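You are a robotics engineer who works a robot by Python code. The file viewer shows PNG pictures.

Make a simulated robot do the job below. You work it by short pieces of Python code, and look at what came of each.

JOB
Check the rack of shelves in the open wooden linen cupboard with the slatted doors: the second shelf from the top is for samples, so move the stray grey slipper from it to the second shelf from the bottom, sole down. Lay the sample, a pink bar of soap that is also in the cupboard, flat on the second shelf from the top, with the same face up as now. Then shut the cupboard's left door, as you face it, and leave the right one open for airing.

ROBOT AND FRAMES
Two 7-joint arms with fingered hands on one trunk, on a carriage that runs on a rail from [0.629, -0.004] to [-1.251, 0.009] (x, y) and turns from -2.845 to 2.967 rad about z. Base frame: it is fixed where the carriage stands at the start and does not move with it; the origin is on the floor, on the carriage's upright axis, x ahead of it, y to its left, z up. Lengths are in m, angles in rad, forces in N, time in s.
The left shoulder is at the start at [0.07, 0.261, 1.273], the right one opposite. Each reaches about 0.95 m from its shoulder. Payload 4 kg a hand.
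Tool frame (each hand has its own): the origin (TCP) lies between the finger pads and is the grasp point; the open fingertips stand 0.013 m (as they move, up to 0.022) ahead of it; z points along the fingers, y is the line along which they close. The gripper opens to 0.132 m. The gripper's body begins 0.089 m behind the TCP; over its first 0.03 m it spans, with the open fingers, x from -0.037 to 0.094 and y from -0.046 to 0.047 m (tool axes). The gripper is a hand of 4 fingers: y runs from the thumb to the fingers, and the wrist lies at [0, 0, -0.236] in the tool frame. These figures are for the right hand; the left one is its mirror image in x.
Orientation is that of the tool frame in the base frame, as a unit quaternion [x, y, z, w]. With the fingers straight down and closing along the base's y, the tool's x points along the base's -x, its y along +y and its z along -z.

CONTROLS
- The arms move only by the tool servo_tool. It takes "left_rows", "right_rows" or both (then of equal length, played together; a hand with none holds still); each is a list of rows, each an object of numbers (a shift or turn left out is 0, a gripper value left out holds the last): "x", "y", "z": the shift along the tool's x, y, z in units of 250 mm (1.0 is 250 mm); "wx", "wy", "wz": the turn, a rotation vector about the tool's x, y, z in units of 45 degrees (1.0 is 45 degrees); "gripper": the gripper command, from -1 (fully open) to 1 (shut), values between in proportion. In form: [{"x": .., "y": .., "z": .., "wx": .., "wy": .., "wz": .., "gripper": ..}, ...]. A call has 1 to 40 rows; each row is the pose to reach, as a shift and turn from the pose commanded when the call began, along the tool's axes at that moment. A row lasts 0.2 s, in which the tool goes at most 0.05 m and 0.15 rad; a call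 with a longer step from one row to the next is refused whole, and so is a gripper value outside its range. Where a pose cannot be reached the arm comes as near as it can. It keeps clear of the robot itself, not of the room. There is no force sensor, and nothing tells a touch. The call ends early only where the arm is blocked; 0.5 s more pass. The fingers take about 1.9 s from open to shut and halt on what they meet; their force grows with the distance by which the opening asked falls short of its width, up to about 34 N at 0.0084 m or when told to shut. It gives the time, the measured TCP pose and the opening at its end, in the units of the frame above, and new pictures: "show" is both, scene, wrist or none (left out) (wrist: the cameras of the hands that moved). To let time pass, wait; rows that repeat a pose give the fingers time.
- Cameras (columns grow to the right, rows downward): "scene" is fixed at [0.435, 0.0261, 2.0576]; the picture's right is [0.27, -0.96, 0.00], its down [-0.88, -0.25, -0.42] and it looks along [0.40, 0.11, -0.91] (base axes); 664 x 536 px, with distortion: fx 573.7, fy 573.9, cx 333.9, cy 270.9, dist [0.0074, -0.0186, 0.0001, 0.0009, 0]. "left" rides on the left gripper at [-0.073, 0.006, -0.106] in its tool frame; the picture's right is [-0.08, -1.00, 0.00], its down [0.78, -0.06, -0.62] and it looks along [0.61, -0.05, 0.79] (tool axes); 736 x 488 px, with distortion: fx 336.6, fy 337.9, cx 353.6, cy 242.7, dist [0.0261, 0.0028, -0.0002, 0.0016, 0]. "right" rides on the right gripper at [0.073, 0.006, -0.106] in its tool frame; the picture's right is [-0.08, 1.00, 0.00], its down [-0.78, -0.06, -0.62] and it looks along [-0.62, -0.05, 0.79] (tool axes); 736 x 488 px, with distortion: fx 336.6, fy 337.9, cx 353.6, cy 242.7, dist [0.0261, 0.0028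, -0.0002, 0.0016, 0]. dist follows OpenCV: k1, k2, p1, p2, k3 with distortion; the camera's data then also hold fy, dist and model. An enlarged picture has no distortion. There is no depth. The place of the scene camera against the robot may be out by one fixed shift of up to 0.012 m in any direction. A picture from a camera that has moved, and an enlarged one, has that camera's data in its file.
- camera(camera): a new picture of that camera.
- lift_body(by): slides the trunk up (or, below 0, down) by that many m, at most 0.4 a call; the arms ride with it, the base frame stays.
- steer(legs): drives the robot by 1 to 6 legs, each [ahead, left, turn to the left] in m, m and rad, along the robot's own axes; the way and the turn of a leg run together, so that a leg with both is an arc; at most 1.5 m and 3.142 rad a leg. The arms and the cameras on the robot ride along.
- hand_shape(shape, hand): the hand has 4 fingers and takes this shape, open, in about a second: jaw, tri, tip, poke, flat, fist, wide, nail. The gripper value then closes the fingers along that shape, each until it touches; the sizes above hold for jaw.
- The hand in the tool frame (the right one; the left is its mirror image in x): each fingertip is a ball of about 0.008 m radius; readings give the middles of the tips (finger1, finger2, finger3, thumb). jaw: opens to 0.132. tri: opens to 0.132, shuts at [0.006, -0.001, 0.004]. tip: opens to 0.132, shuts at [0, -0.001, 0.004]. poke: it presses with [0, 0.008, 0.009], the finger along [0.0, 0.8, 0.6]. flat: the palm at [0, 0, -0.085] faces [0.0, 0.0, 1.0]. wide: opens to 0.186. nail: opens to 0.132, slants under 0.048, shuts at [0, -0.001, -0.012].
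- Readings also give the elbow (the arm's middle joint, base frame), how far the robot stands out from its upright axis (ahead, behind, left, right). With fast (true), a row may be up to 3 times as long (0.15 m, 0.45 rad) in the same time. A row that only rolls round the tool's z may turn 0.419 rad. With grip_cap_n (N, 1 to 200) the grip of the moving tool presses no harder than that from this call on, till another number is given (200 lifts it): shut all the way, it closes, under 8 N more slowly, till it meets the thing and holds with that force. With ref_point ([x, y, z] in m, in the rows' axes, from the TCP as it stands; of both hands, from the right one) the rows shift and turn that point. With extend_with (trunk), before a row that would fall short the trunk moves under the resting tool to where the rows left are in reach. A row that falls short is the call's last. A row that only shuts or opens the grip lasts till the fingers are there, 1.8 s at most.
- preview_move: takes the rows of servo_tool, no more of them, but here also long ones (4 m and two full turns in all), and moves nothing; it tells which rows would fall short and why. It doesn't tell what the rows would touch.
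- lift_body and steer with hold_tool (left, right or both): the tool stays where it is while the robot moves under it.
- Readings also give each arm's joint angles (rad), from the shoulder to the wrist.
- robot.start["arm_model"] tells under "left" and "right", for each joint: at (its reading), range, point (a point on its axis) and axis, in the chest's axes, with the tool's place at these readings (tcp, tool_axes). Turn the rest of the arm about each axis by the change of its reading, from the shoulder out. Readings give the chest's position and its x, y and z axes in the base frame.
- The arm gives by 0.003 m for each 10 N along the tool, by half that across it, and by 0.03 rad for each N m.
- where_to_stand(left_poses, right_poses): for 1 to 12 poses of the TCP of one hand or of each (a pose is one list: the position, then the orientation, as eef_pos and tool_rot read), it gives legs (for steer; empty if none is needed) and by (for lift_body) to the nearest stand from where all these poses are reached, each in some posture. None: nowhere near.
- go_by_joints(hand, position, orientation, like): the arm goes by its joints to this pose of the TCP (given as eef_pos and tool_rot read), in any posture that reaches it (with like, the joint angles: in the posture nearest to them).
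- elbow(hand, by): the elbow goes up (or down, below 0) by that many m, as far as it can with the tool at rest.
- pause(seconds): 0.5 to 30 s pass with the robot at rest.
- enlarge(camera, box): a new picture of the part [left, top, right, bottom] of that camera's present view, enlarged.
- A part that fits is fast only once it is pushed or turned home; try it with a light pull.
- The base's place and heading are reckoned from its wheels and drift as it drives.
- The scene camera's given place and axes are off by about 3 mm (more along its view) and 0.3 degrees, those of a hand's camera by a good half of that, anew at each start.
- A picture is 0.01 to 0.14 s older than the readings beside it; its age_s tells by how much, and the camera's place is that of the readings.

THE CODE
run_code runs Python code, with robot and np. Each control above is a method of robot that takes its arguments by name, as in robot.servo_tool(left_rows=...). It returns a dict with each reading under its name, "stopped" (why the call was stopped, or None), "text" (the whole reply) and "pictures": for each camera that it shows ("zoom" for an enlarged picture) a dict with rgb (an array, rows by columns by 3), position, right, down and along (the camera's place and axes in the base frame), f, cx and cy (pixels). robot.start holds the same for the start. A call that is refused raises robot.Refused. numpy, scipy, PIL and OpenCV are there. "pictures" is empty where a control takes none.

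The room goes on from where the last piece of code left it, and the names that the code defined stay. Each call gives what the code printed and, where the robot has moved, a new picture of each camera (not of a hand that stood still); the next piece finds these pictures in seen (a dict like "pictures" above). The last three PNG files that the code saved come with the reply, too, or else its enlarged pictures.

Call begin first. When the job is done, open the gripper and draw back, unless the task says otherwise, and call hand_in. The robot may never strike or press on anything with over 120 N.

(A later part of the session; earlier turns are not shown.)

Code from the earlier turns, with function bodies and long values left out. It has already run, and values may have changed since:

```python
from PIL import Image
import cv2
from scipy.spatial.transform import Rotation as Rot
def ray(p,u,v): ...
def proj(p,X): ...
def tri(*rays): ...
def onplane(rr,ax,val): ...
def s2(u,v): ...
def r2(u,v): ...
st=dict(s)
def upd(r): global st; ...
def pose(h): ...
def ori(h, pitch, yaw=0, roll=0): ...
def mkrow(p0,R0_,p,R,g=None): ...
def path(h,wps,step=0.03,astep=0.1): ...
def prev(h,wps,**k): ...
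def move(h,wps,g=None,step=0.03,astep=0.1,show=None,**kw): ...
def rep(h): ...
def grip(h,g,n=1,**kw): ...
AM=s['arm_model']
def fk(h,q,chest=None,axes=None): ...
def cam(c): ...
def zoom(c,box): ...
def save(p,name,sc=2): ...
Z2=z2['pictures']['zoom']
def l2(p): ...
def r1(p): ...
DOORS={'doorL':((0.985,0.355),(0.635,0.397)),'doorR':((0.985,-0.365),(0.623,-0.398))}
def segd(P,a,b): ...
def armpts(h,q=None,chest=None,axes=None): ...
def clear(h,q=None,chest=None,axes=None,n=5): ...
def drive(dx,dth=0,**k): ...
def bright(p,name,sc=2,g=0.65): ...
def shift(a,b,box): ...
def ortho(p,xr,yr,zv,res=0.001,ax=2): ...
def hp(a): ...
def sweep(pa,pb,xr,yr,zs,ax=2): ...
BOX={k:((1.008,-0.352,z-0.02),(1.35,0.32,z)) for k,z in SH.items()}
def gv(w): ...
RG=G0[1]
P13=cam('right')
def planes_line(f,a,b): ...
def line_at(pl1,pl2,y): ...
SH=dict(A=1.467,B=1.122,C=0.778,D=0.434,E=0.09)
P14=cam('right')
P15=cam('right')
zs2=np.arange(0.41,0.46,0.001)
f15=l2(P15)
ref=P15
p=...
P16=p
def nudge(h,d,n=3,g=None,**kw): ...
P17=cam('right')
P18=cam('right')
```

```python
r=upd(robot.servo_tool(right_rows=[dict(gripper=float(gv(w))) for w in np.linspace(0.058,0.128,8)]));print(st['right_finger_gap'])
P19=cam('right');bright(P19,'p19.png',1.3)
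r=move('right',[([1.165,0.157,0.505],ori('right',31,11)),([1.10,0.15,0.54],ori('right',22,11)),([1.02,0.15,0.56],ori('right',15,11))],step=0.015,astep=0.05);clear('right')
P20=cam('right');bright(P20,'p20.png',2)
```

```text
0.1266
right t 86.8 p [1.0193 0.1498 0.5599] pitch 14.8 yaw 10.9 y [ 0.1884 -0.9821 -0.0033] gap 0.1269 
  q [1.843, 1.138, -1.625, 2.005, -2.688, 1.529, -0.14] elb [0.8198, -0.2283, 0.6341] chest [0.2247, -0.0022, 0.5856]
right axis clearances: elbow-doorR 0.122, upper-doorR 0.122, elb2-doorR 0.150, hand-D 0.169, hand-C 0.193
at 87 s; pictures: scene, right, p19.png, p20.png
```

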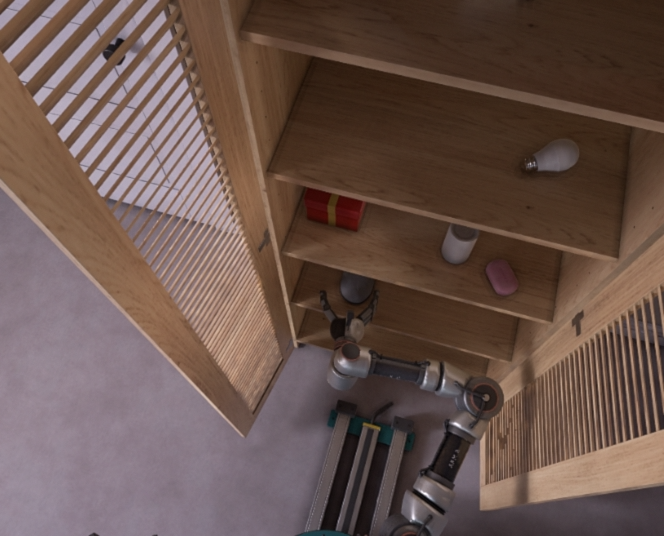

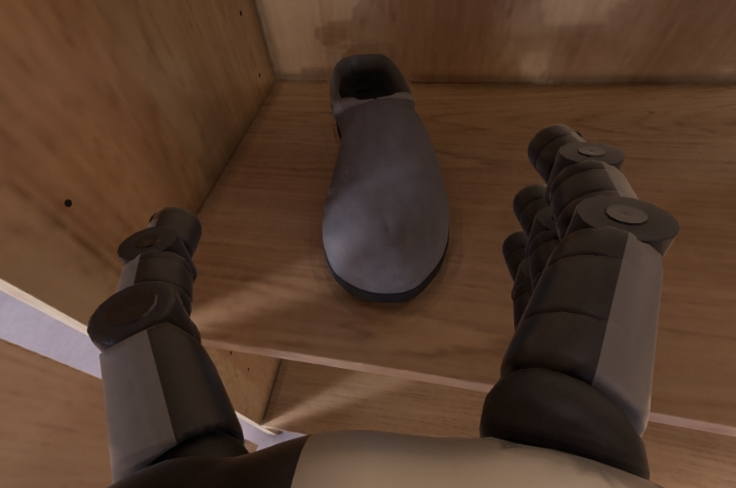

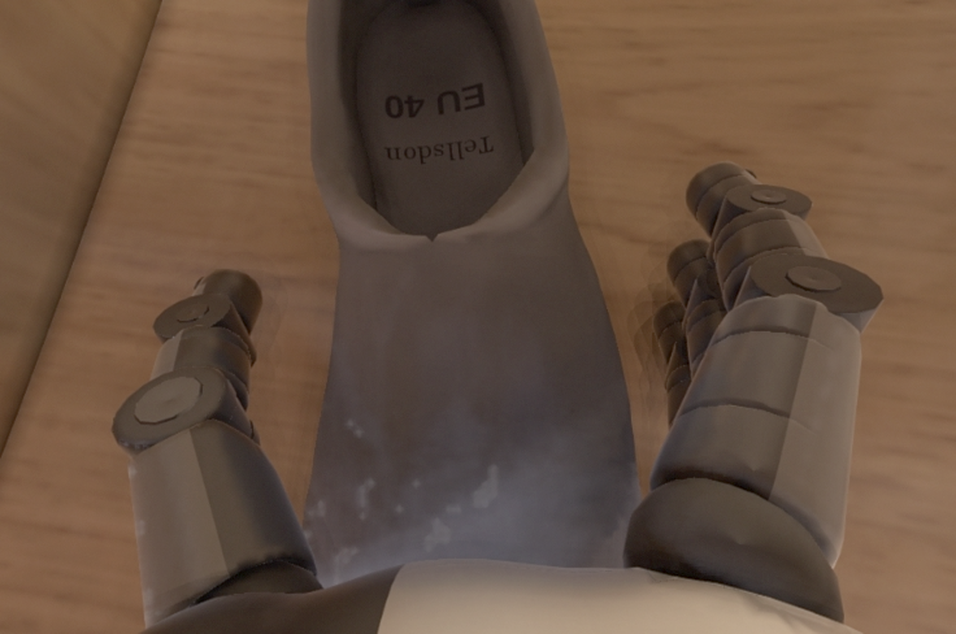

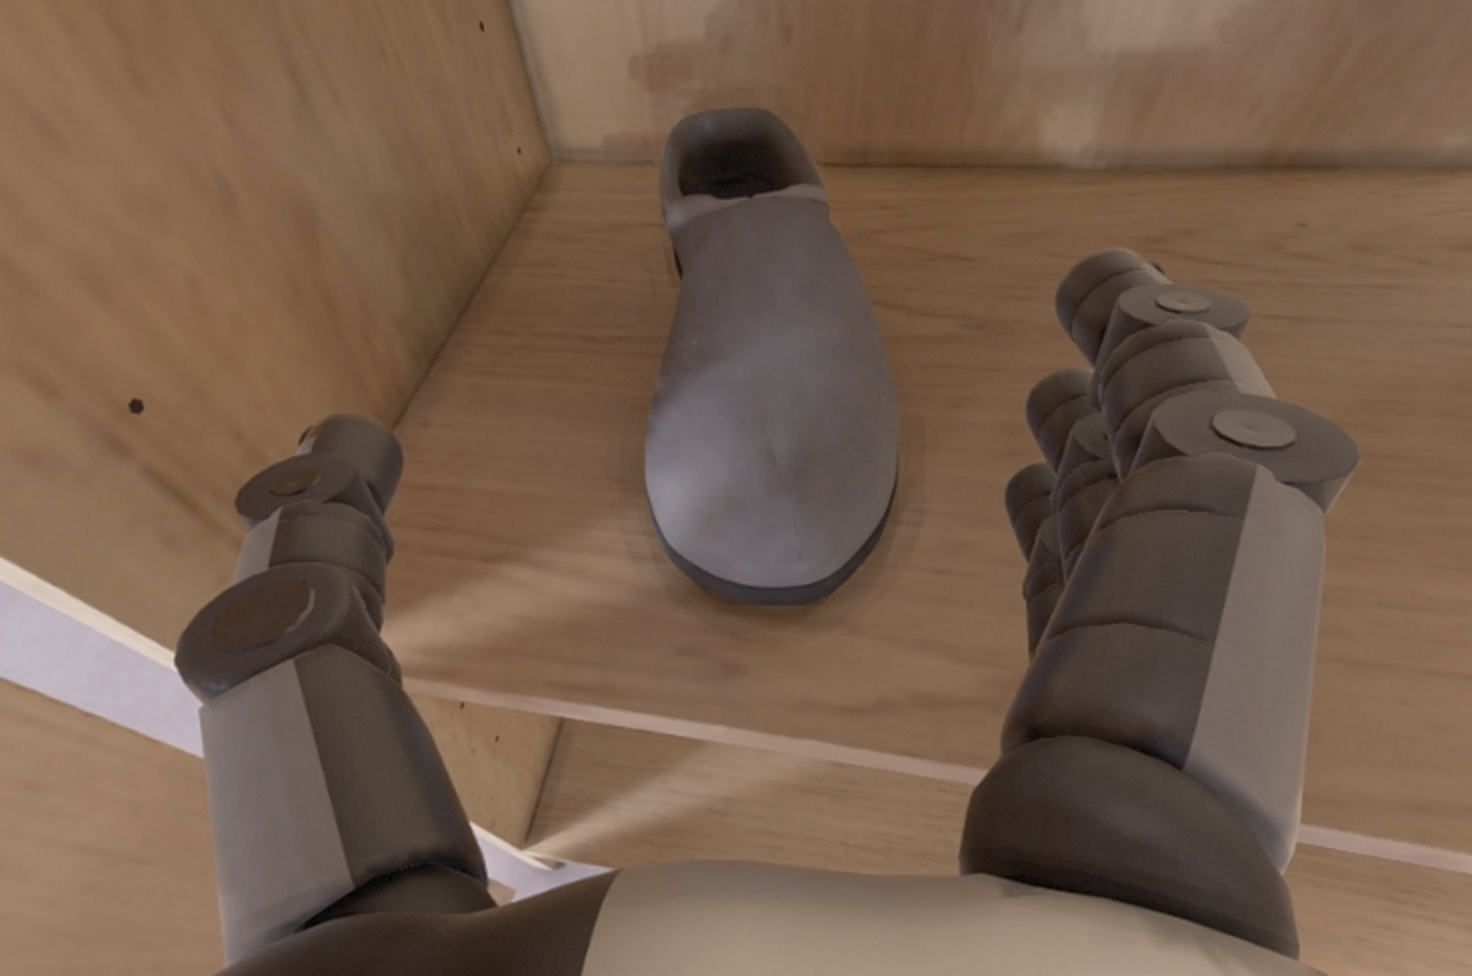

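```python
r=drive(-0.26);rep('right')
upd(robot.lift_body(by=0.39));rep('right')
r=move('right',[([0.72,0.10,0.95],ori('right',8,-10))]);clear('right')
P21=cam('right');bright(P21,'p21.png',2,0.8)
for a in [(390,268),(462,448),(340,325),(400,440),(445,280),(508,400)]: print(a,onplane(ray(Z2,*a),2,0.78))
```

```text
base [-0.0348, 0.0011, 0.81] [-0.0349, 0.0001, 0.5858]
{}
right t 88.8 p [0.7605 0.1526 0.5609] pitch 14.9 yaw 11.1 y [ 0.1913 -0.9815 -0.0038] gap 0.1269 
  q [1.845, 1.136, -1.625, 2.005, -2.688, 1.529, -0.14] elb [0.5573, -0.2266, 0.634] chest [-0.0349, 0.0001, 0.5858]
right t 94.3 p [0.7606 0.1532 0.9479] pitch 14.9 yaw 11.0 y [ 0.1901 -0.9818 -0.0022] gap 0.1269 
  q [1.85, 1.136, -1.632, 2.005, -2.684, 1.529, -0.138] elb [0.56, -0.2264, 1.0232] chest [-0.0348, 0.0014, 0.9755]
right t 96.0 p [0.7198 0.1005 0.9527] pitch 8.2 yaw -10.0 y [-0.174  -0.9847 -0.003 ] gap 0.1269 
  q [2.028, 0.974, -1.916, 2.066, -2.705, 2.002, 0.162] elb [0.5584, -0.1748, 1.0702] chest [-0.035, 0.0007, 0.9764]
right axis clearances: elbow-doorR 0.204, upper-doorR 0.204, elb2-doorR 0.231, hand-doorL 0.277, fore-doorL 0.281
(390, 268) [ 1.1331 -0.1929  0.78  ]
(462, 448) [ 1.0529 -0.238   0.78  ]
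(340, 325) [ 1.0982 -0.1755  0.78  ]
(400, 440) [ 1.0492 -0.2107  0.78  ]
(445, 280) [ 1.1338 -0.2182  0.78  ]
(508, 400) [ 1.0818 -0.2546  0.78  ]
at 96 s; pictures: scene, right, left, p21.png
```

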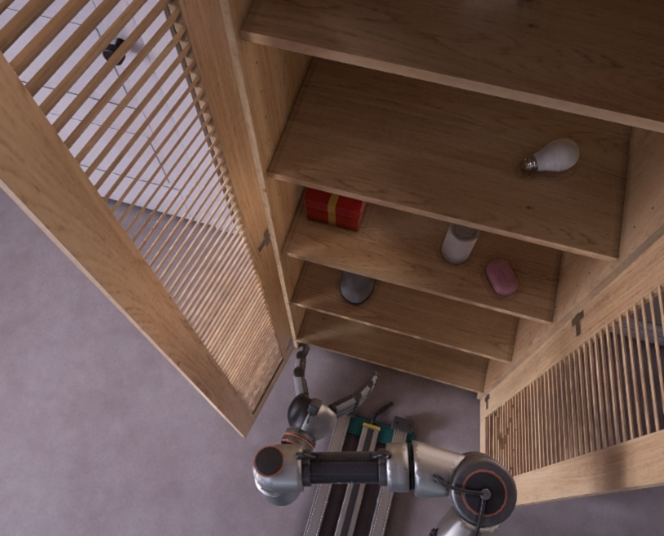

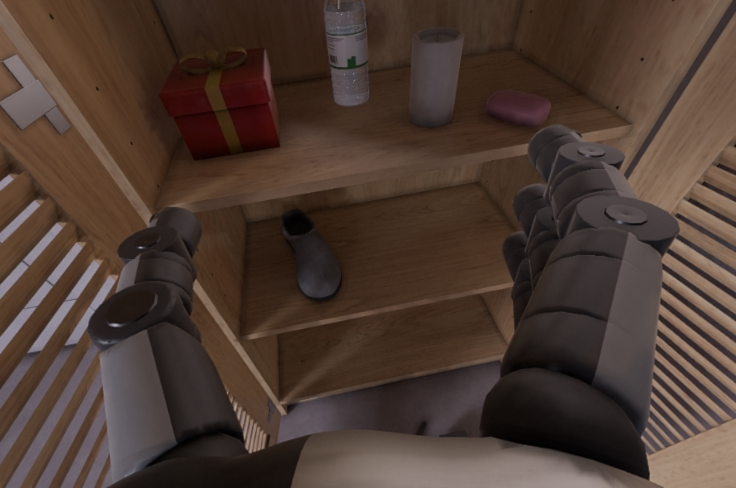

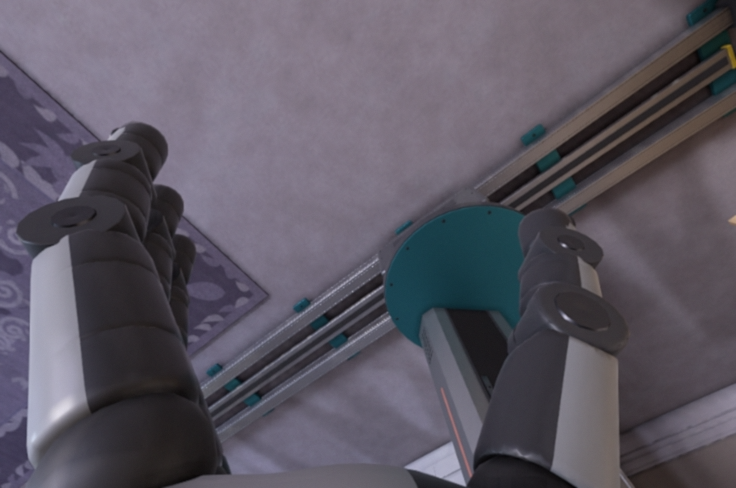

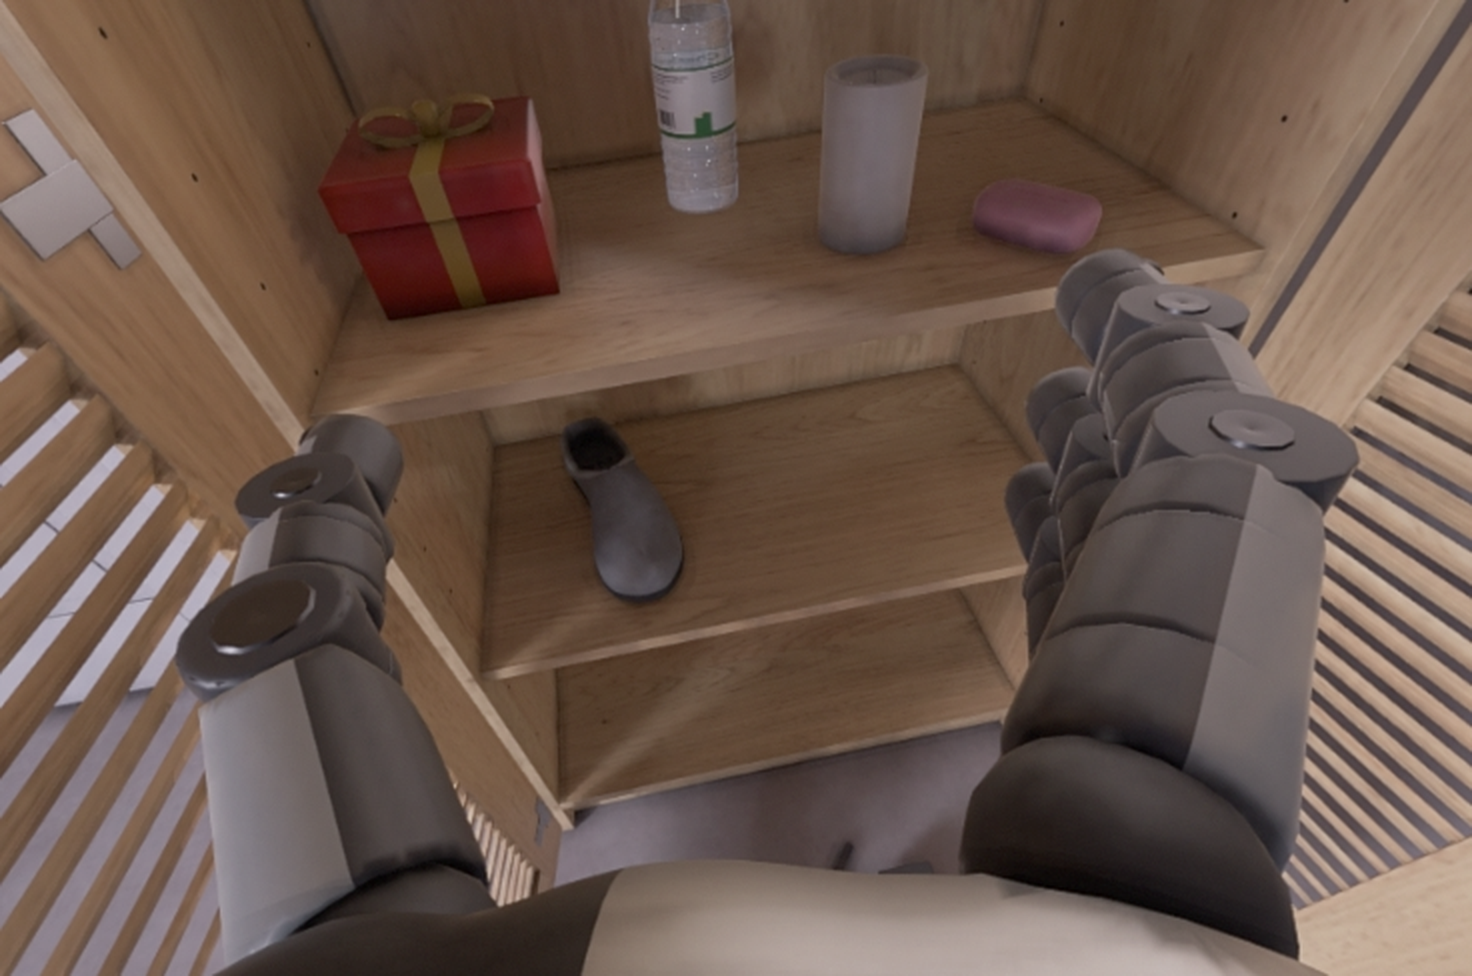

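```python
def rel(p):
    return np.array(st['chest position'])+np.array(st['chest axes']).T@np.array(p,float)
def hd(): return np.degrees(np.arctan2(st['chest axes'][0][1],st['chest axes'][0][0]))
r=move('right',[(rel([0.52,-0.24,-0.07]),ori('right',45,hd()-30))]);clear('right')
r=move('left',[(rel([0.52,0.22,-0.07]),ori('left',45,hd()+35))]);clear('left')
r=drive(0,-np.radians(45));clear('right');clear('left')
r=move('right',[(rel([0.42,-0.32,-0.12]),ori('right',70,hd()-15))]);clear('right')
print(st['stands out'])
```

```text
right t 98.4 p [0.4976 0.2108 0.9049] pitch 44.5 yaw 16.0 y [ 0.2825 -0.9592  0.0069] gap 0.1269 
  q [2.182, 0.688, -1.848, 2.145, -1.861, 1.695, 0.312] elb [0.5331, -0.0926, 1.1473] chest [-0.0343, -0.0006, 0.9774]
right axis clearances: elbow-doorR 0.288, upper-doorR 0.288, hand-doorL 0.291, elb2-doorR 0.318, fore-doorL 0.331
left t 101.3 p [0.1657 0.5283 0.9061] pitch 45.0 yaw 81.1 y [-0.988   0.1542 -0.0002] gap 0.1322 
  q [2.321, 0.539, -2.021, 2.079, -1.738, 1.597, 0.447] elb [-0.1221, 0.5293, 1.1926] chest [-0.0355, 0.0, 0.9762]
left axis clearances: fore-doorL 0.462, wr-doorL 0.462, hand-doorL 0.485, elb2-doorL 0.659, elbow-doorL 0.768
base [-0.0358, 0.0024, 0.018] [-0.0347, -0.0006, 0.9769]
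{}
right axis clearances: fore-doorR 0.274, elb2-doorR 0.275, hand-doorR 0.282, elbow-doorR 0.329, wr-doorR 0.340
left axis clearances: hand-doorL 0.297, fore-doorL 0.304, elb2-doorL 0.305, wr-doorL 0.356, elbow-doorL 0.357
right t 105.9 p [ 0.3932 -0.3096  0.8557] pitch 70.1 yaw -13.5 y [-0.2376 -0.9714 -0.0015] gap 0.1269 
  q [2.15, 1.225, -1.82, 2.279, -1.567, 1.578, -0.283] elb [0.1825, -0.5957, 1.0546] chest [-0.0348, -0.0003, 0.9769]
right axis clearances: fore-doorR 0.268, wr-doorR 0.268, hand-doorR 0.281, elb2-doorR 0.384, elbow-doorR 0.483
[0.877, 1.429, 0.504, 0.674]
at 106 s; pictures: scene, right, left
```

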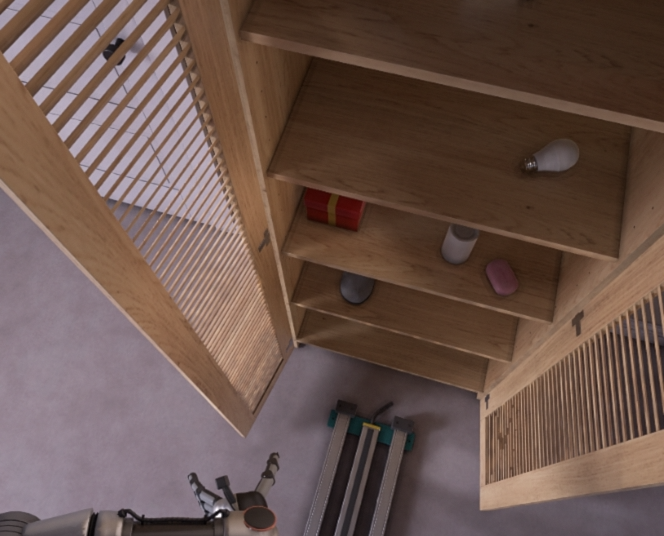

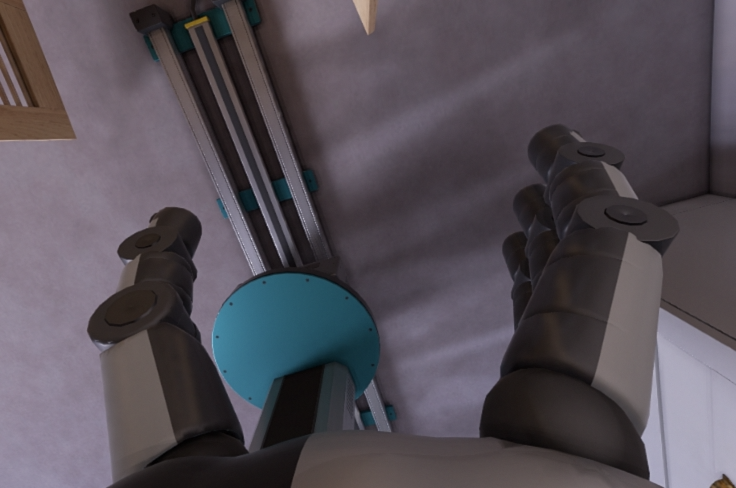

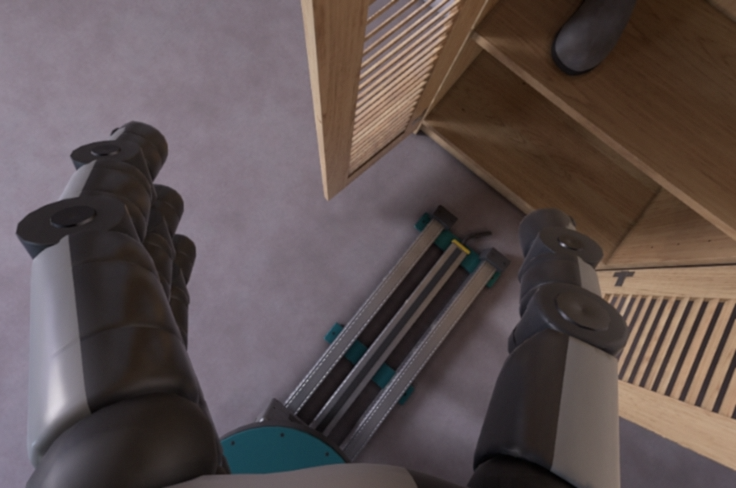

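```python
r=drive(0,-np.radians(46));clear('right');clear('left');rep('left')
r=upd(robot.hand_shape(shape='tri',hand='left'));print(st['left_fingertips'],st['left_finger_gap'])
grip('left',gv(0.085))
from scipy.optimize import least_squares
def ik(h,p,R,q0=None,chest=None,elbz=None):
    q0=np.array(st[h+'_joint angles'] if q0 is None else q0);rg=np.array(AM[h]['range'])
    def f(q):
        pts,t,T=fk(h,q,chest)
        e=[*(t-p)*10,*(Rot.from_matrix(T).inv()*R).as_rotvec()*3,*(0.02*(q-q0))]
        if elbz is not None:e.append((pts[3][2]-elbz)*1)
        return np.array(e)
    r=least_squares(f,np.clip(q0,rg[:,0]+1e-3,rg[:,1]-1e-3),bounds=(rg[:,0],rg[:,1]));return r.x,np.abs(r.fun[:6]).max()
for bx,cz in [(0.29,0.977),(0.33,0.977),(0.29,0.9)]:
  for pit,yaw in [(60,22),(52,18),(66,28)]:
    ch=np.array([bx,0,cz]);q,e=ik('left',np.array([1.078,-0.222,0.797]),ori('left',pit,yaw),chest=ch,elbz=cz+0.08)
    a=armpts('left',q,ch);print(bx,cz,pit,yaw,q,round(e,3),'elb',a['elbow'][1],'foot',a['wr'][0],'wrist',a['wr'][1]);clear('left',q,ch,n=4)
```

```text
base [-0.0369, 0.0002, -0.795] [-0.0351, -0.0004, 0.9769]
{}
right axis clearances: hand-doorR 0.619, fore-doorR 0.632, wr-doorR 0.632, upper-doorR 0.813, elb2-doorR 0.855
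left axis clearances: hand-doorR 0.282, fore-doorR 0.318, wr-doorR 0.318, elbow-doorL 0.328, upper-doorL 0.328
left t 108.3 p [ 0.4865 -0.2182  0.9081] pitch 45.0 yaw -10.8 y [0.1874 0.9823 0.0001] gap 0.1322 
  q [2.321, 0.538, -2.021, 2.077, -1.737, 1.597, 0.445] elb [0.4984, 0.0674, 1.1934] chest [-0.0351, -0.0004, 0.9769]
[[-0.023, 0.0743, 0.0049], [-0.0004, 0.0738, 0.0047], [0.0229, 0.099, -0.01], [-0.0001, -0.0764, 0.0031]] 0.1322
gap 0.0847 [[-0.0231, 0.0489, 0.0055], [0.0002, 0.0488, 0.0051], [0.0235, 0.1024, -0.0117], [0.0005, -0.0532, 0.0044]]
0.29 0.977 60 22 [ 1.867   0.629  -1.9849  1.1189 -1.7768  1.4991  0.0801] 0.0 elb [0.881  0.0493 1.0578] foot [ 1.0221 -0.2501  1.0339] wrist [ 0.9684 -0.2662  1.0016]
left axis clearances: fore-B 0.062, wr-B 0.070, elb2-B 0.075, hand-sideR 0.087
0.29 0.977 52 18 [ 1.8692  0.6354 -1.986   1.235  -1.9285  1.5057  0.1376] 0.0 elb [0.8815 0.0517 1.0581] foot [ 0.9904 -0.2598  1.0227] wrist [ 0.9396 -0.2669  0.9832]
left axis clearances: fore-B 0.078, wr-B 0.082, elb2-B 0.085, wr-sideR 0.091
0.29 0.977 66 28 [ 1.8638  0.6077 -2.0051  1.0062 -1.6463  1.5094  0.0769] 0.0 elb [0.8792 0.0417 1.0574] foot [ 1.0474 -0.2438  1.0391] wrist [ 0.9931 -0.2671  1.0129]
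left axis clearances: fore-B 0.055, wr-B 0.065, elb2-B 0.069, hand-sideR 0.085
0.33 0.977 60 22 [ 1.8681  0.6538 -1.9397  1.2663 -1.8062  1.5649  0.1925] 0.0 elb [0.9229 0.058  1.0581] foot [ 1.024  -0.2571  1.0334] wrist [ 0.9684 -0.2662  1.0016]
left axis clearances: fore-B 0.056, elb2-B 0.056, wr-B 0.071, wr-sideR 0.087
0.33 0.977 52 18 [ 1.8686  0.6496 -1.9468  1.3682 -1.9472  1.5826  0.237 ] 0.0 elb [0.9225 0.0565 1.0583] foot [ 0.9914 -0.266   1.022 ] wrist [ 0.9396 -0.2669  0.9832]
left axis clearances: elb2-B 0.065, fore-B 0.065, wr-B 0.083, wr-sideR 0.086
0.33 0.977 66 28 [ 1.8663  0.6434 -1.9499  1.1686 -1.6876  1.5661  0.2009] 0.0 elb [0.9221 0.0542 1.0578] foot [ 1.0503 -0.2513  1.0387] wrist [ 0.9931 -0.2671  1.0129]
left axis clearances: fore-B 0.050, elb2-B 0.051, wr-B 0.065, hand-sideR 0.085
0.29 0.9 60 22 [ 1.8474  0.6474 -1.6968  1.0836 -1.9246  1.7139 -0.0321] 0.0 elb [0.8817 0.0542 0.9825] foot [ 1.0195 -0.2433  1.034 ] wrist [ 0.9684 -0.2662  1.0016]
left axis clearances: fore-B 0.070, wr-B 0.070, hand-sideR 0.087, wr-sideR 0.087
0.29 0.9 52 18 [ 1.8529  0.6656 -1.7173  1.2149 -2.0411  1.7041  0.001 ] 0.0 elb [0.8832 0.061  0.9825] foot [ 0.9881 -0.2512  1.0231] wrist [ 0.9396 -0.2669  0.9832]
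left axis clearances: fore-B 0.082, wr-B 0.082, wr-sideR 0.095, hand-sideR 0.095
0.29 0.9 66 28 [ 1.8419  0.6188 -1.6913  0.9577 -1.8362  1.7358 -0.0165] 0.0 elb [0.8793 0.0436 0.9825] foot [ 1.0447 -0.2384  1.0392] wrist [ 0.9931 -0.2671  1.0128]
left axis clearances: fore-B 0.065, wr-B 0.065, hand-sideR 0.085, wr-sideR 0.085
at 111 s; pictures: scene, right, left
```

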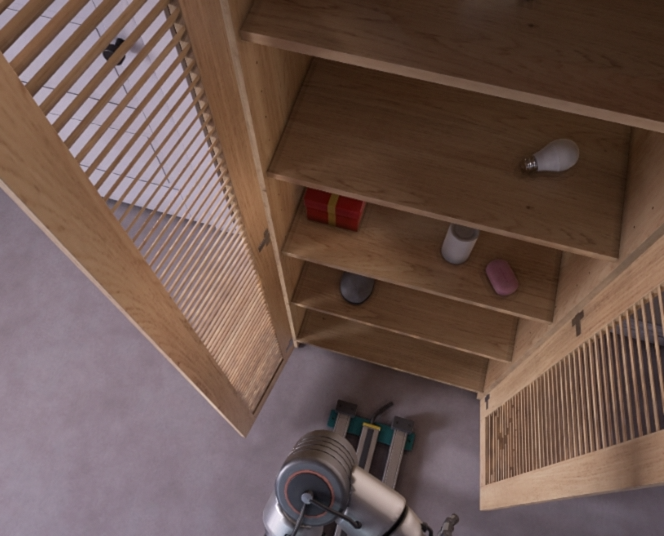

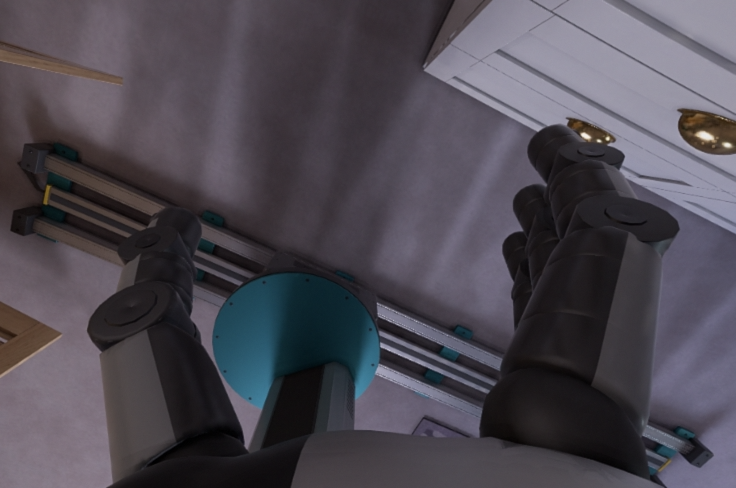

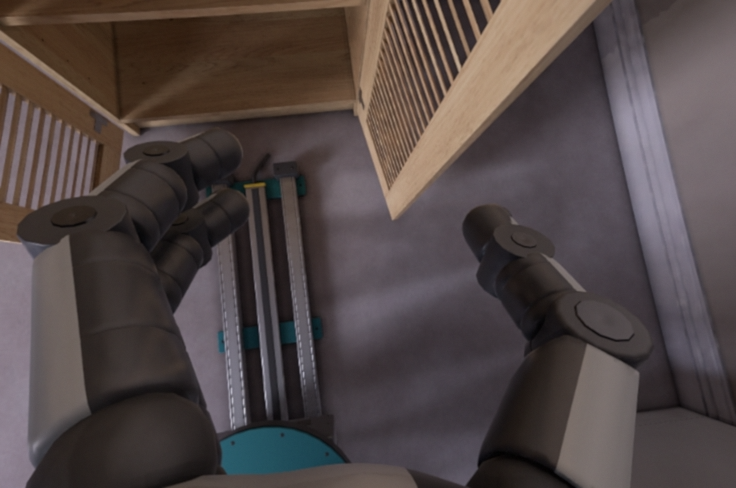

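```python
upd(robot.lift_body(by=-0.08))
r=move('left',[([0.66,-0.17,0.90],ori('left',30,0))])
upd(robot.elbow(hand='left',by=-0.13));rep('left')
ch=np.array(st['chest position'])+[0.30,0,0];c1=clear('left',chest=ch);c2=clear('right',chest=ch)
if min(c1,c2)>0.11:
    r=drive(0.30);rep('left')
    Q1=cam('left');bright(Q1,'q1.png',2,0.8)
```

```text
left t 114.4 p [ 0.6594 -0.171   0.901 ] pitch 30.2 yaw -0.1 y [0.0035 1.     0.002 ] gap 0.0845 
  q [2.423, 0.731, -2.189, 1.897, -2.021, 1.621, 0.206] elb [0.5095, 0.148, 1.1108] chest [-0.0345, 0.0004, 0.898]
left t 115.8 p [ 0.6594 -0.1713  0.9007] pitch 30.2 yaw -0.1 y [0.0017 1.     0.001 ] gap 0.0845 
  q [1.906, 0.876, -1.484, 1.934, -2.334, 1.976, -0.052] elb [0.5642, 0.1435, 0.9857] chest [-0.0342, 0.0005, 0.8978]
left axis clearances: elb2-B 0.166, fore-B 0.166, elbow-B 0.182, upper-B 0.190, elbow-sideL 0.191
right axis clearances: hand-doorR 0.324, wr-doorR 0.337, fore-doorR 0.340, upper-doorR 0.522, elb2-doorR 0.563
base [0.2665, -0.0033, -0.792] [0.2661, -0.0008, 0.8973]
{}
left t 118.1 p [ 0.9609 -0.1723  0.9   ] pitch 30.2 yaw -0.1 y [0.0017 1.     0.001 ] gap 0.0845 
  q [1.909, 0.876, -1.487, 1.934, -2.335, 1.974, -0.052] elb [0.8646, 0.142, 0.9864] chest [0.2661, -0.0008, 0.8973]
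at 118 s; pictures: scene, right, left, q1.png
```

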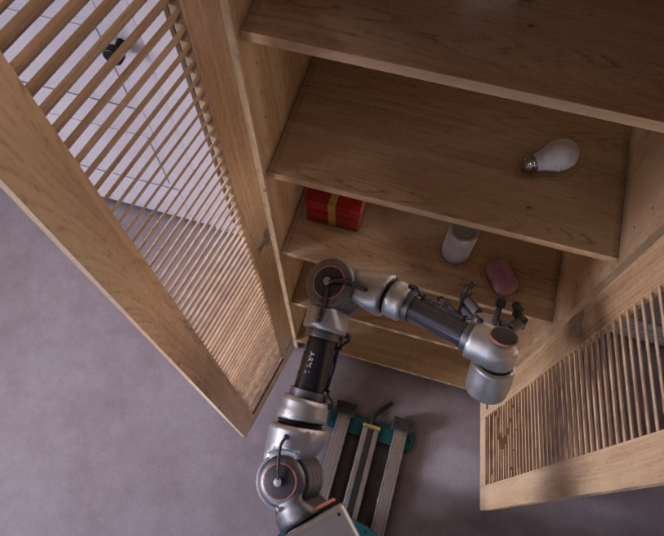

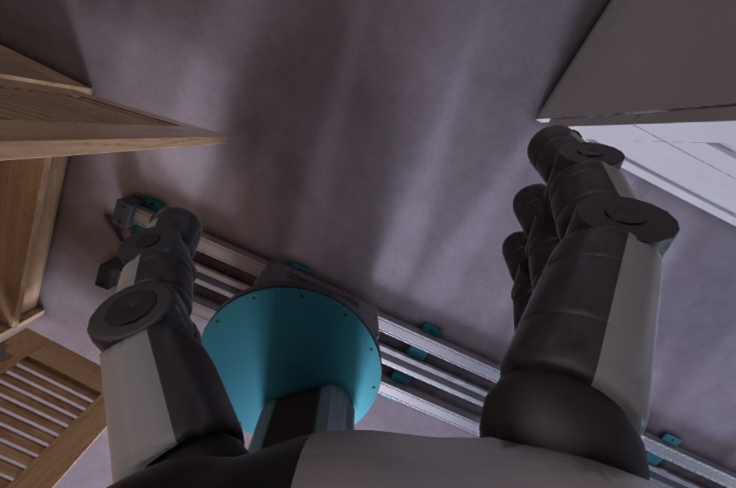

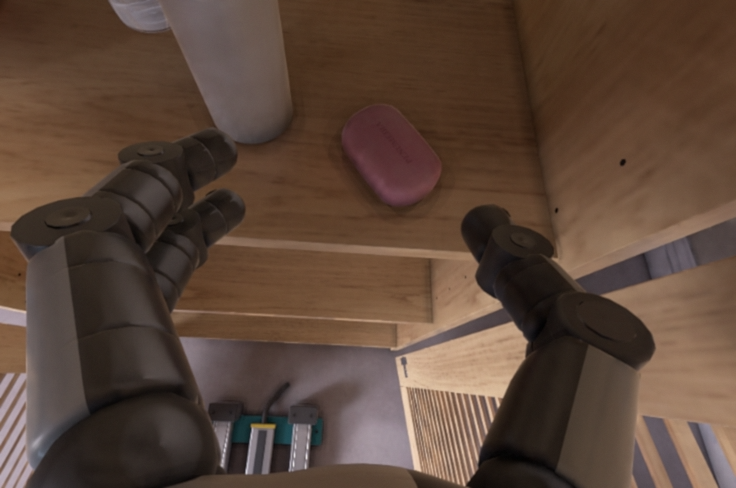

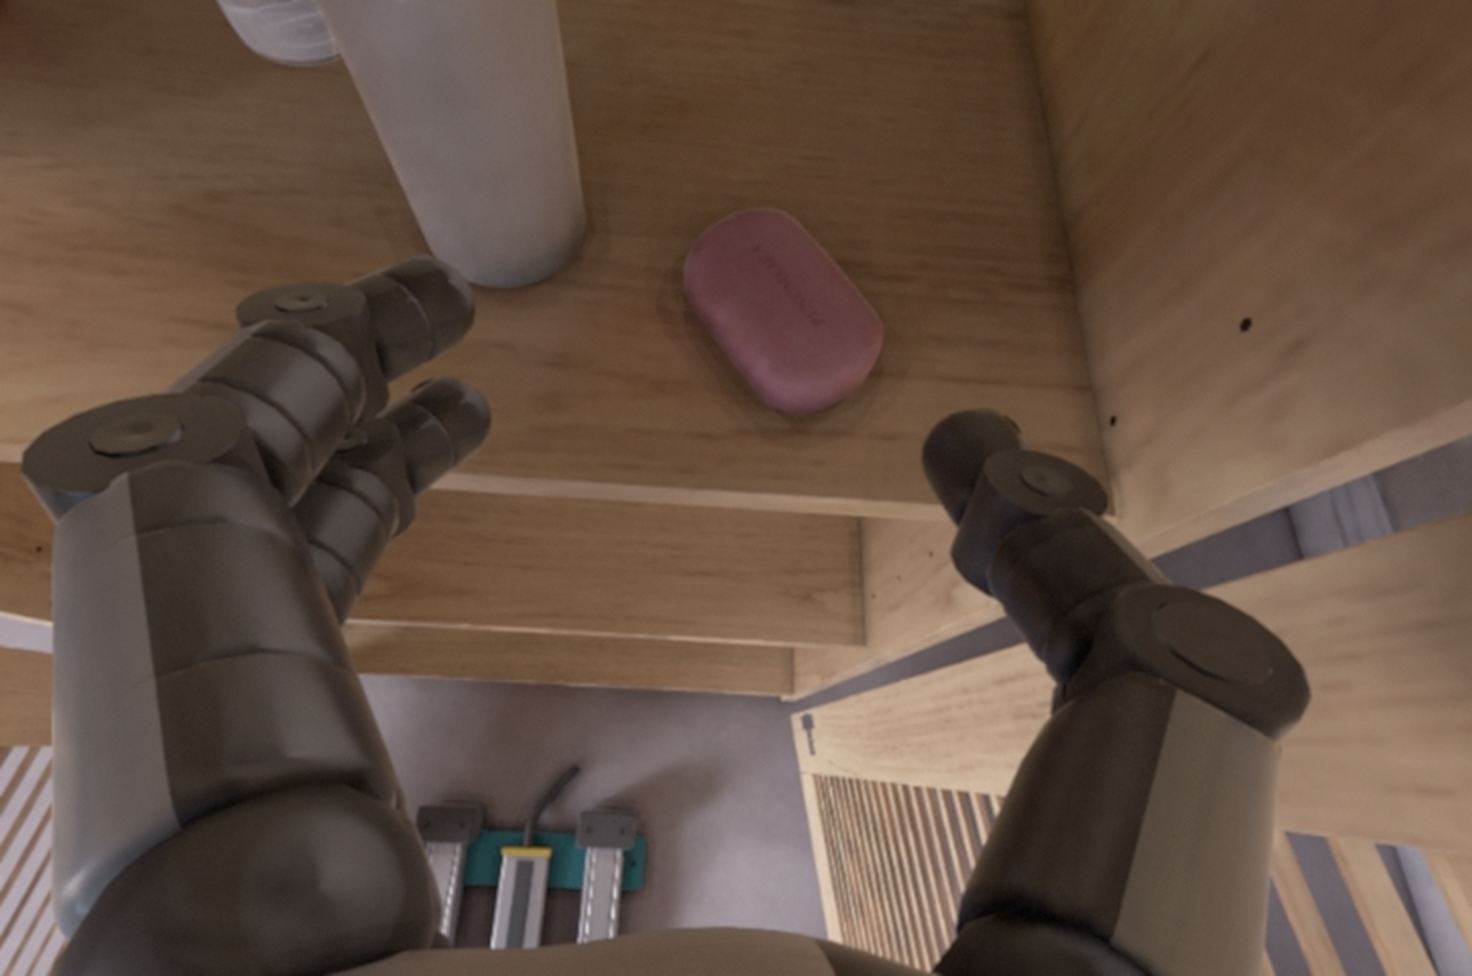

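```python
ZQ1=zoom('left',[330,85,460,215])
r=move('left',[([1.02,-0.225,0.85],ori('left',25,8))],step=0.02,astep=0.06);clear('left')
Q2=cam('left')
c=proj(Q2,[1.078,-0.222,0.795])[0];ZQ2=zoom('left',[c[0]-110,c[1]-90,c[0]+110,c[1]+90])
r=move('left',[([1.055,-0.225,0.845],ori('left',40,20))],step=0.02,astep=0.06);clear('left')
Q3=cam('left')
c=proj(Q3,[1.078,-0.222,0.795])[0];ZQ3=zoom('left',[c[0]-110,c[1]-100,c[0]+110,c[1]+100])
for p,n in((ZQ1,'a'),(ZQ2,'b'),(ZQ3,'c')): bright(p,n+'.png',1,0.75);print(p['rgb'].shape)
```

```text
left t 120.0 p [ 1.0188 -0.2234  0.8505] pitch 24.9 yaw 8.0 y [-0.1406  0.9901 -0.0022] gap 0.0845 
  q [2.011, 0.66, -1.901, 1.639, -2.339, 1.787, 0.183] elb [0.8481, 0.0688, 1.0206] chest [0.2655, -0.0021, 0.8961]
left axis clearances: fore-doorR 0.117, wr-doorR 0.117, hand-doorR 0.127, hand-sideR 0.128, hand-C 0.138
left t 121.7 p [ 1.054  -0.2249  0.8448] pitch 40.2 yaw 20.4 y [-0.3462  0.9382  0.0023] gap 0.0845 
  q [1.946, 0.597, -1.799, 1.241, -2.145, 1.78, 0.059] elb [0.8471, 0.0392, 1.0054] chest [0.2655, -0.0022, 0.896]
left axis clearances: hand-doorR 0.085, wr-doorR 0.085, fore-doorR 0.092, hand-sideR 0.094, fore-sideR 0.095
(486, 736, 3)
(486, 736, 3)
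(486, 736, 3)
at 122 s; pictures: scene, left, a.png, b.png, c.png
```

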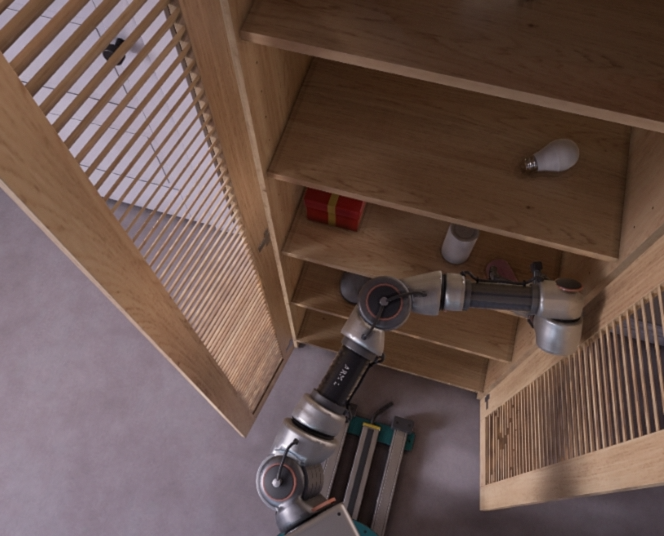

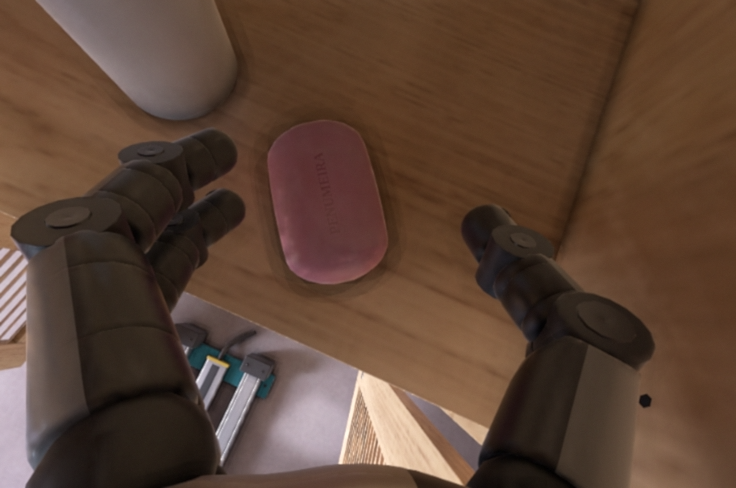

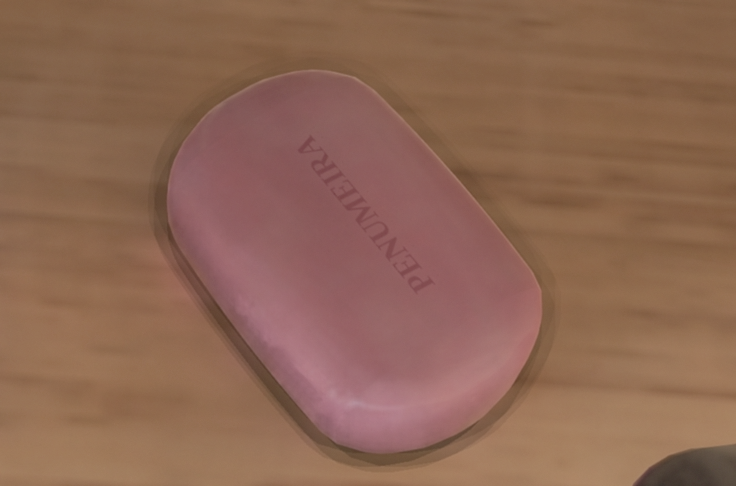

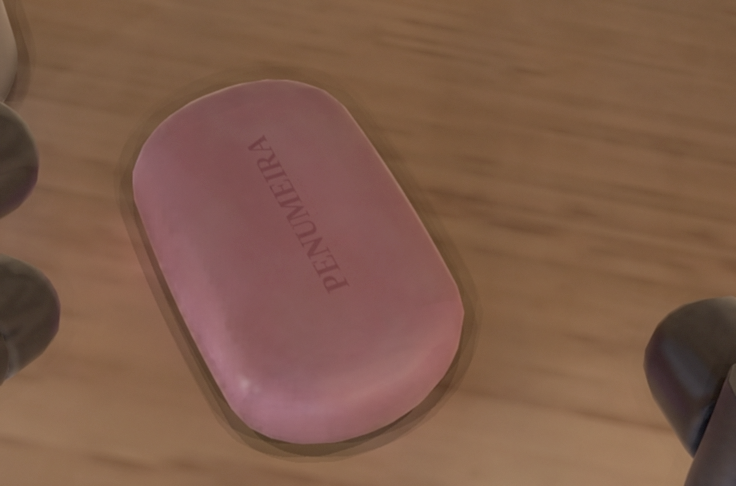

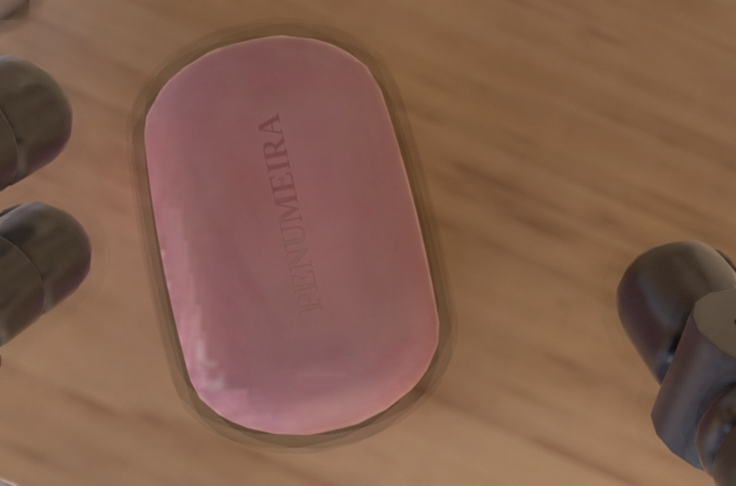

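```python
tA=tri(ray(ZQ1,310,136),ray(ZQ2,262,136),ray(ZQ3,278,114));tP=tri(ray(ZQ1,434,283),ray(ZQ2,349,285),ray(ZQ3,322,309));print(tA,tP)
zs3=np.arange(0.76,0.80,0.001)
print('shelf',sweep(Q1,Q2,(1.13,1.2),(-0.32,-0.25),zs3),sweep(Q1,Q3,(1.12,1.18),(-0.32,-0.25),zs3),sweep(Q2,Q3,(1.12,1.18),(-0.32,-0.25),zs3))
def soapmask(p):
    a=cv2.GaussianBlur(p['rgb'],(0,0),1).astype(float)
    m=((a[...,2]>0.95*a[...,1])&(a[...,0]>1.25*a[...,1])&(a[...,0]>40)).astype(np.uint8)
    m=cv2.morphologyEx(m,cv2.MORPH_OPEN,np.ones((5,5)))
    cs,_=cv2.findContours(m,cv2.RETR_EXTERNAL,cv2.CHAIN_APPROX_NONE);c=max(cs,key=cv2.contourArea)
    return cv2.convexHull(c)[:,0].astype(float)
dirs=np.stack([np.cos(np.linspace(0,2*np.pi,36,endpoint=False)),np.sin(np.linspace(0,2*np.pi,36,endpoint=False))],1)
U,V=np.meshgrid(np.linspace(0,2*np.pi,72),np.linspace(-np.pi/2,np.pi/2,25));U=U.ravel();V=V.ravel()
sp=lambda x,e:np.sign(x)*np.abs(x)**e
def soappts(x):
    cx,cy,cz,th,a,b,c,e1,e2=x
    Pn=np.stack([a*sp(np.cos(V),e1)*sp(np.cos(U),e2),b*sp(np.cos(V),e1)*sp(np.sin(U),e2),c*sp(np.sin(V),e1)],1)
    return Rot.from_euler('z',th).apply(Pn)+[cx,cy,cz]
views=[ZQ1,ZQ2,ZQ3];H=[(soapmask(p)@dirs.T).max(0) for p in views]
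def res(x): return np.concatenate([(proj(p,soappts(x))@dirs.T).max(0)-h for p,h in zip(views,H)])
fit=least_squares(res,[1.078,-0.222,0.793,0.6,0.045,0.028,0.014,0.5,0.6],x_scale=[.01,.01,.01,.1,.01,.01,.01,.1,.1]);print(fit.x,np.degrees(fit.x[3]),np.std(fit.fun))
print('front edge',onplane(l2(Q1)(500,477),2,0.78),onplane(l2(Q1)(900,503),2,0.78),'wall',onplane(l2(Q1)(1050,150),2,0.78),onplane(ray(Q3,620,60),2,0.78),onplane(ray(Q3,565,240),2,0.78))
print('candle base',onplane(l2(Q1)(500,287),2,0.78),onplane(ray(Q3,180,120),2,0.78),onplane(ray(Q3,236,75),2,0.78))
```

```text
(array([ 1.0923, -0.1942,  0.807 ]), np.float64(0.0002237705629841063)) (array([ 1.0576, -0.2196,  0.8071]), np.float64(0.0002881231564165679))
shelf (np.float64(0.778), 0.86) (np.float64(0.776), 0.9) (np.float64(0.777), 0.92)
[ 1.069  -0.2031  0.7945  0.6994  0.0407  0.0236  0.0168  0.4573  0.5714] 40.07297421901835 5.18800425088687
front edge [ 0.9987 -0.1018  0.78  ] [ 0.9977 -0.2528  0.78  ] wall [ 1.185  -0.3384  0.78  ] [ 1.2441 -0.3388  0.78  ] [ 1.1129 -0.3396  0.78  ]
candle base [ 1.0834 -0.0892  0.78  ] [ 1.0875 -0.1035  0.78  ] [ 1.1284 -0.119   0.78  ]
at 122 s; pictures: none, as the robot has not moved
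```

```python
o=[ortho(p,(1.0,1.15),(-0.28,-0.13),0.795,0.00025) for p in (Q2,Q3)]
im=(255*(np.hstack(o)/255.)**0.7).astype(np.uint8).copy()
SC=np.array([1.0725,-0.2035]);th=np.radians(36)
for k in range(2):
    pts=[SC+a*0.042*np.array([np.cos(th),np.sin(th)])+b*0.026*np.array([-np.sin(th),np.cos(th)]) for a,b in((1,1),(1,-1),(-1,-1),(-1,1))]
    cv2.polylines(im,[np.array([[k*o[0].shape[1]+(-0.13-p[1])/0.00025,(1.15-p[0])/0.00025] for p in pts],np.int32)],True,(0,255,0),1)
Image.fromarray(im).save('o.png')
BOX['sideR']=((0.98,-0.36,0),(1.39,-0.339,1.8));DOORS['doorR']=((0.975,-0.352),(0.612,-0.39))
for k,z_ in SH.items(): BOX[k]=((0.998,-0.339,z_-0.018),(1.35,0.325,z_))
for pit,yaw in [(52,24),(55,26),(50,22)]:
    q,e=ik('left',np.array([1.069,-0.205,0.796]),ori('left',pit,yaw),elbz=0.985);a=armpts('left',q);print(pit,yaw,q,a['wr']);clear('left',q,n=5)
clear('left')
```

```text
52 24 [ 1.878   0.659  -1.77    1.1472 -2.0132  1.7152  0.0357] (array([ 0.9835, -0.2455,  1.0221]), array([ 0.9361, -0.2641,  0.9822]))
left axis clearances: fore-B 0.083, wr-B 0.083, wr-sideR 0.086, hand-sideR 0.086, hand-doorR 0.091
55 26 [ 1.875   0.6498 -1.7618  1.093  -1.9692  1.721   0.0281] (array([ 0.9955, -0.2428,  1.0267]), array([ 0.9471, -0.2644,  0.9895]))
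left axis clearances: fore-B 0.077, wr-B 0.077, hand-sideR 0.082, wr-sideR 0.082, hand-doorR 0.090
50 22 [ 1.8812  0.6705 -1.7762  1.1916 -2.043   1.7055  0.0349] (array([ 0.9749, -0.2454,  1.0186]), array([ 0.9281, -0.2619,  0.977 ]))
left axis clearances: fore-B 0.088, wr-B 0.088, wr-sideR 0.090, hand-sideR 0.091, fore-sideR 0.094
left axis clearances: hand-doorR 0.072, wr-doorR 0.072, fore-doorR 0.079, hand-sideR 0.080, fore-sideR 0.081
at 122 s; pictures: o.png
```

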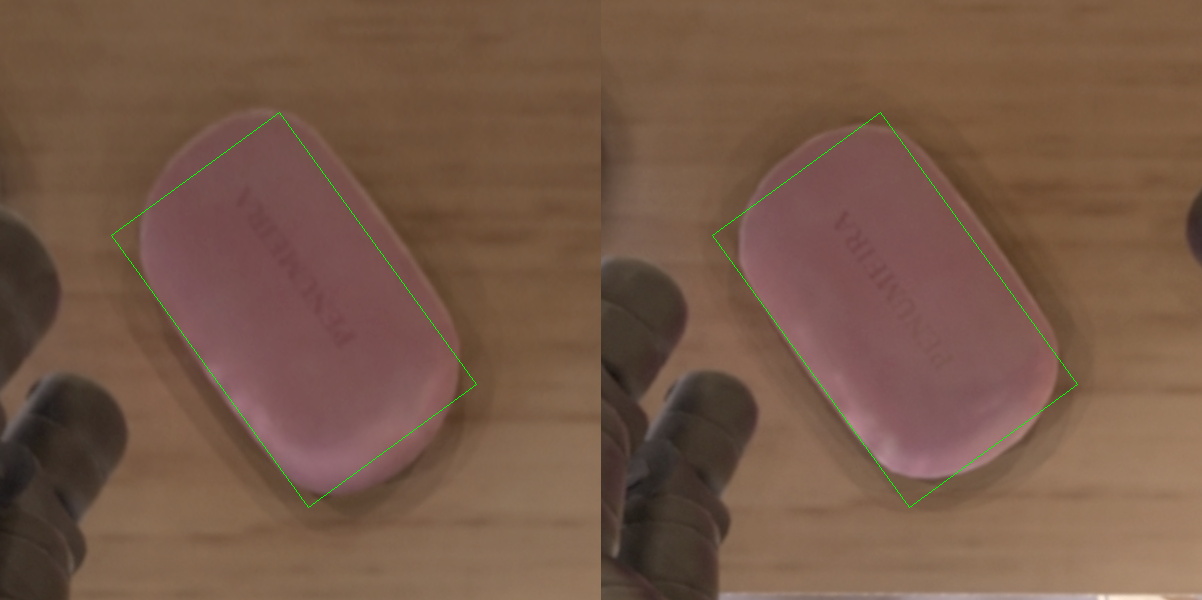

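```python
r=move('left',[([1.066,-0.207,0.818],ori('left',45,23))],step=0.01,astep=0.04);clear('left')
r=move('left',[([1.069,-0.2065,0.796],ori('left',52,26))],step=0.006,astep=0.03);clear('left')
Q4=cam('left');bright(Q4,'q4.png',2,0.75)
p,R=pose('left');print(R.apply(st['left_fingertips'])+p)
```

```text
left t 123.0 p [ 1.0671 -0.208   0.8165] pitch 44.6 yaw 23.2 y [-0.3916  0.9201  0.0019] gap 0.0845 
  q [1.904, 0.637, -1.785, 1.208, -2.112, 1.756, 0.065] elb [0.8534, 0.051, 0.994] chest [0.2655, -0.0023, 0.8961]
left axis clearances: fore-sideR 0.082, wr-sideR 0.082, hand-doorR 0.083, wr-doorR 0.083, hand-sideR 0.086
left t 124.2 p [ 1.0709 -0.2066  0.7972] pitch 51.9 yaw 25.7 y [-0.4365  0.8997 -0.0022] gap 0.0845 
  q [1.862, 0.642, -1.74, 1.115, -2.032, 1.74, 0.044] elb [0.856, 0.0544, 0.9817] chest [0.2657, -0.002, 0.8961]
left axis clearances: wr-sideR 0.079, hand-sideR 0.080, fore-B 0.081, wr-B 0.081, hand-doorR 0.085
[[ 1.0685 -0.1525  0.8074]
 [ 1.0514 -0.1609  0.7927]
 [ 1.0035 -0.1257  0.7921]
 [ 1.0954 -0.2531  0.7953]]
at 124 s; pictures: scene, left, q4.png
```

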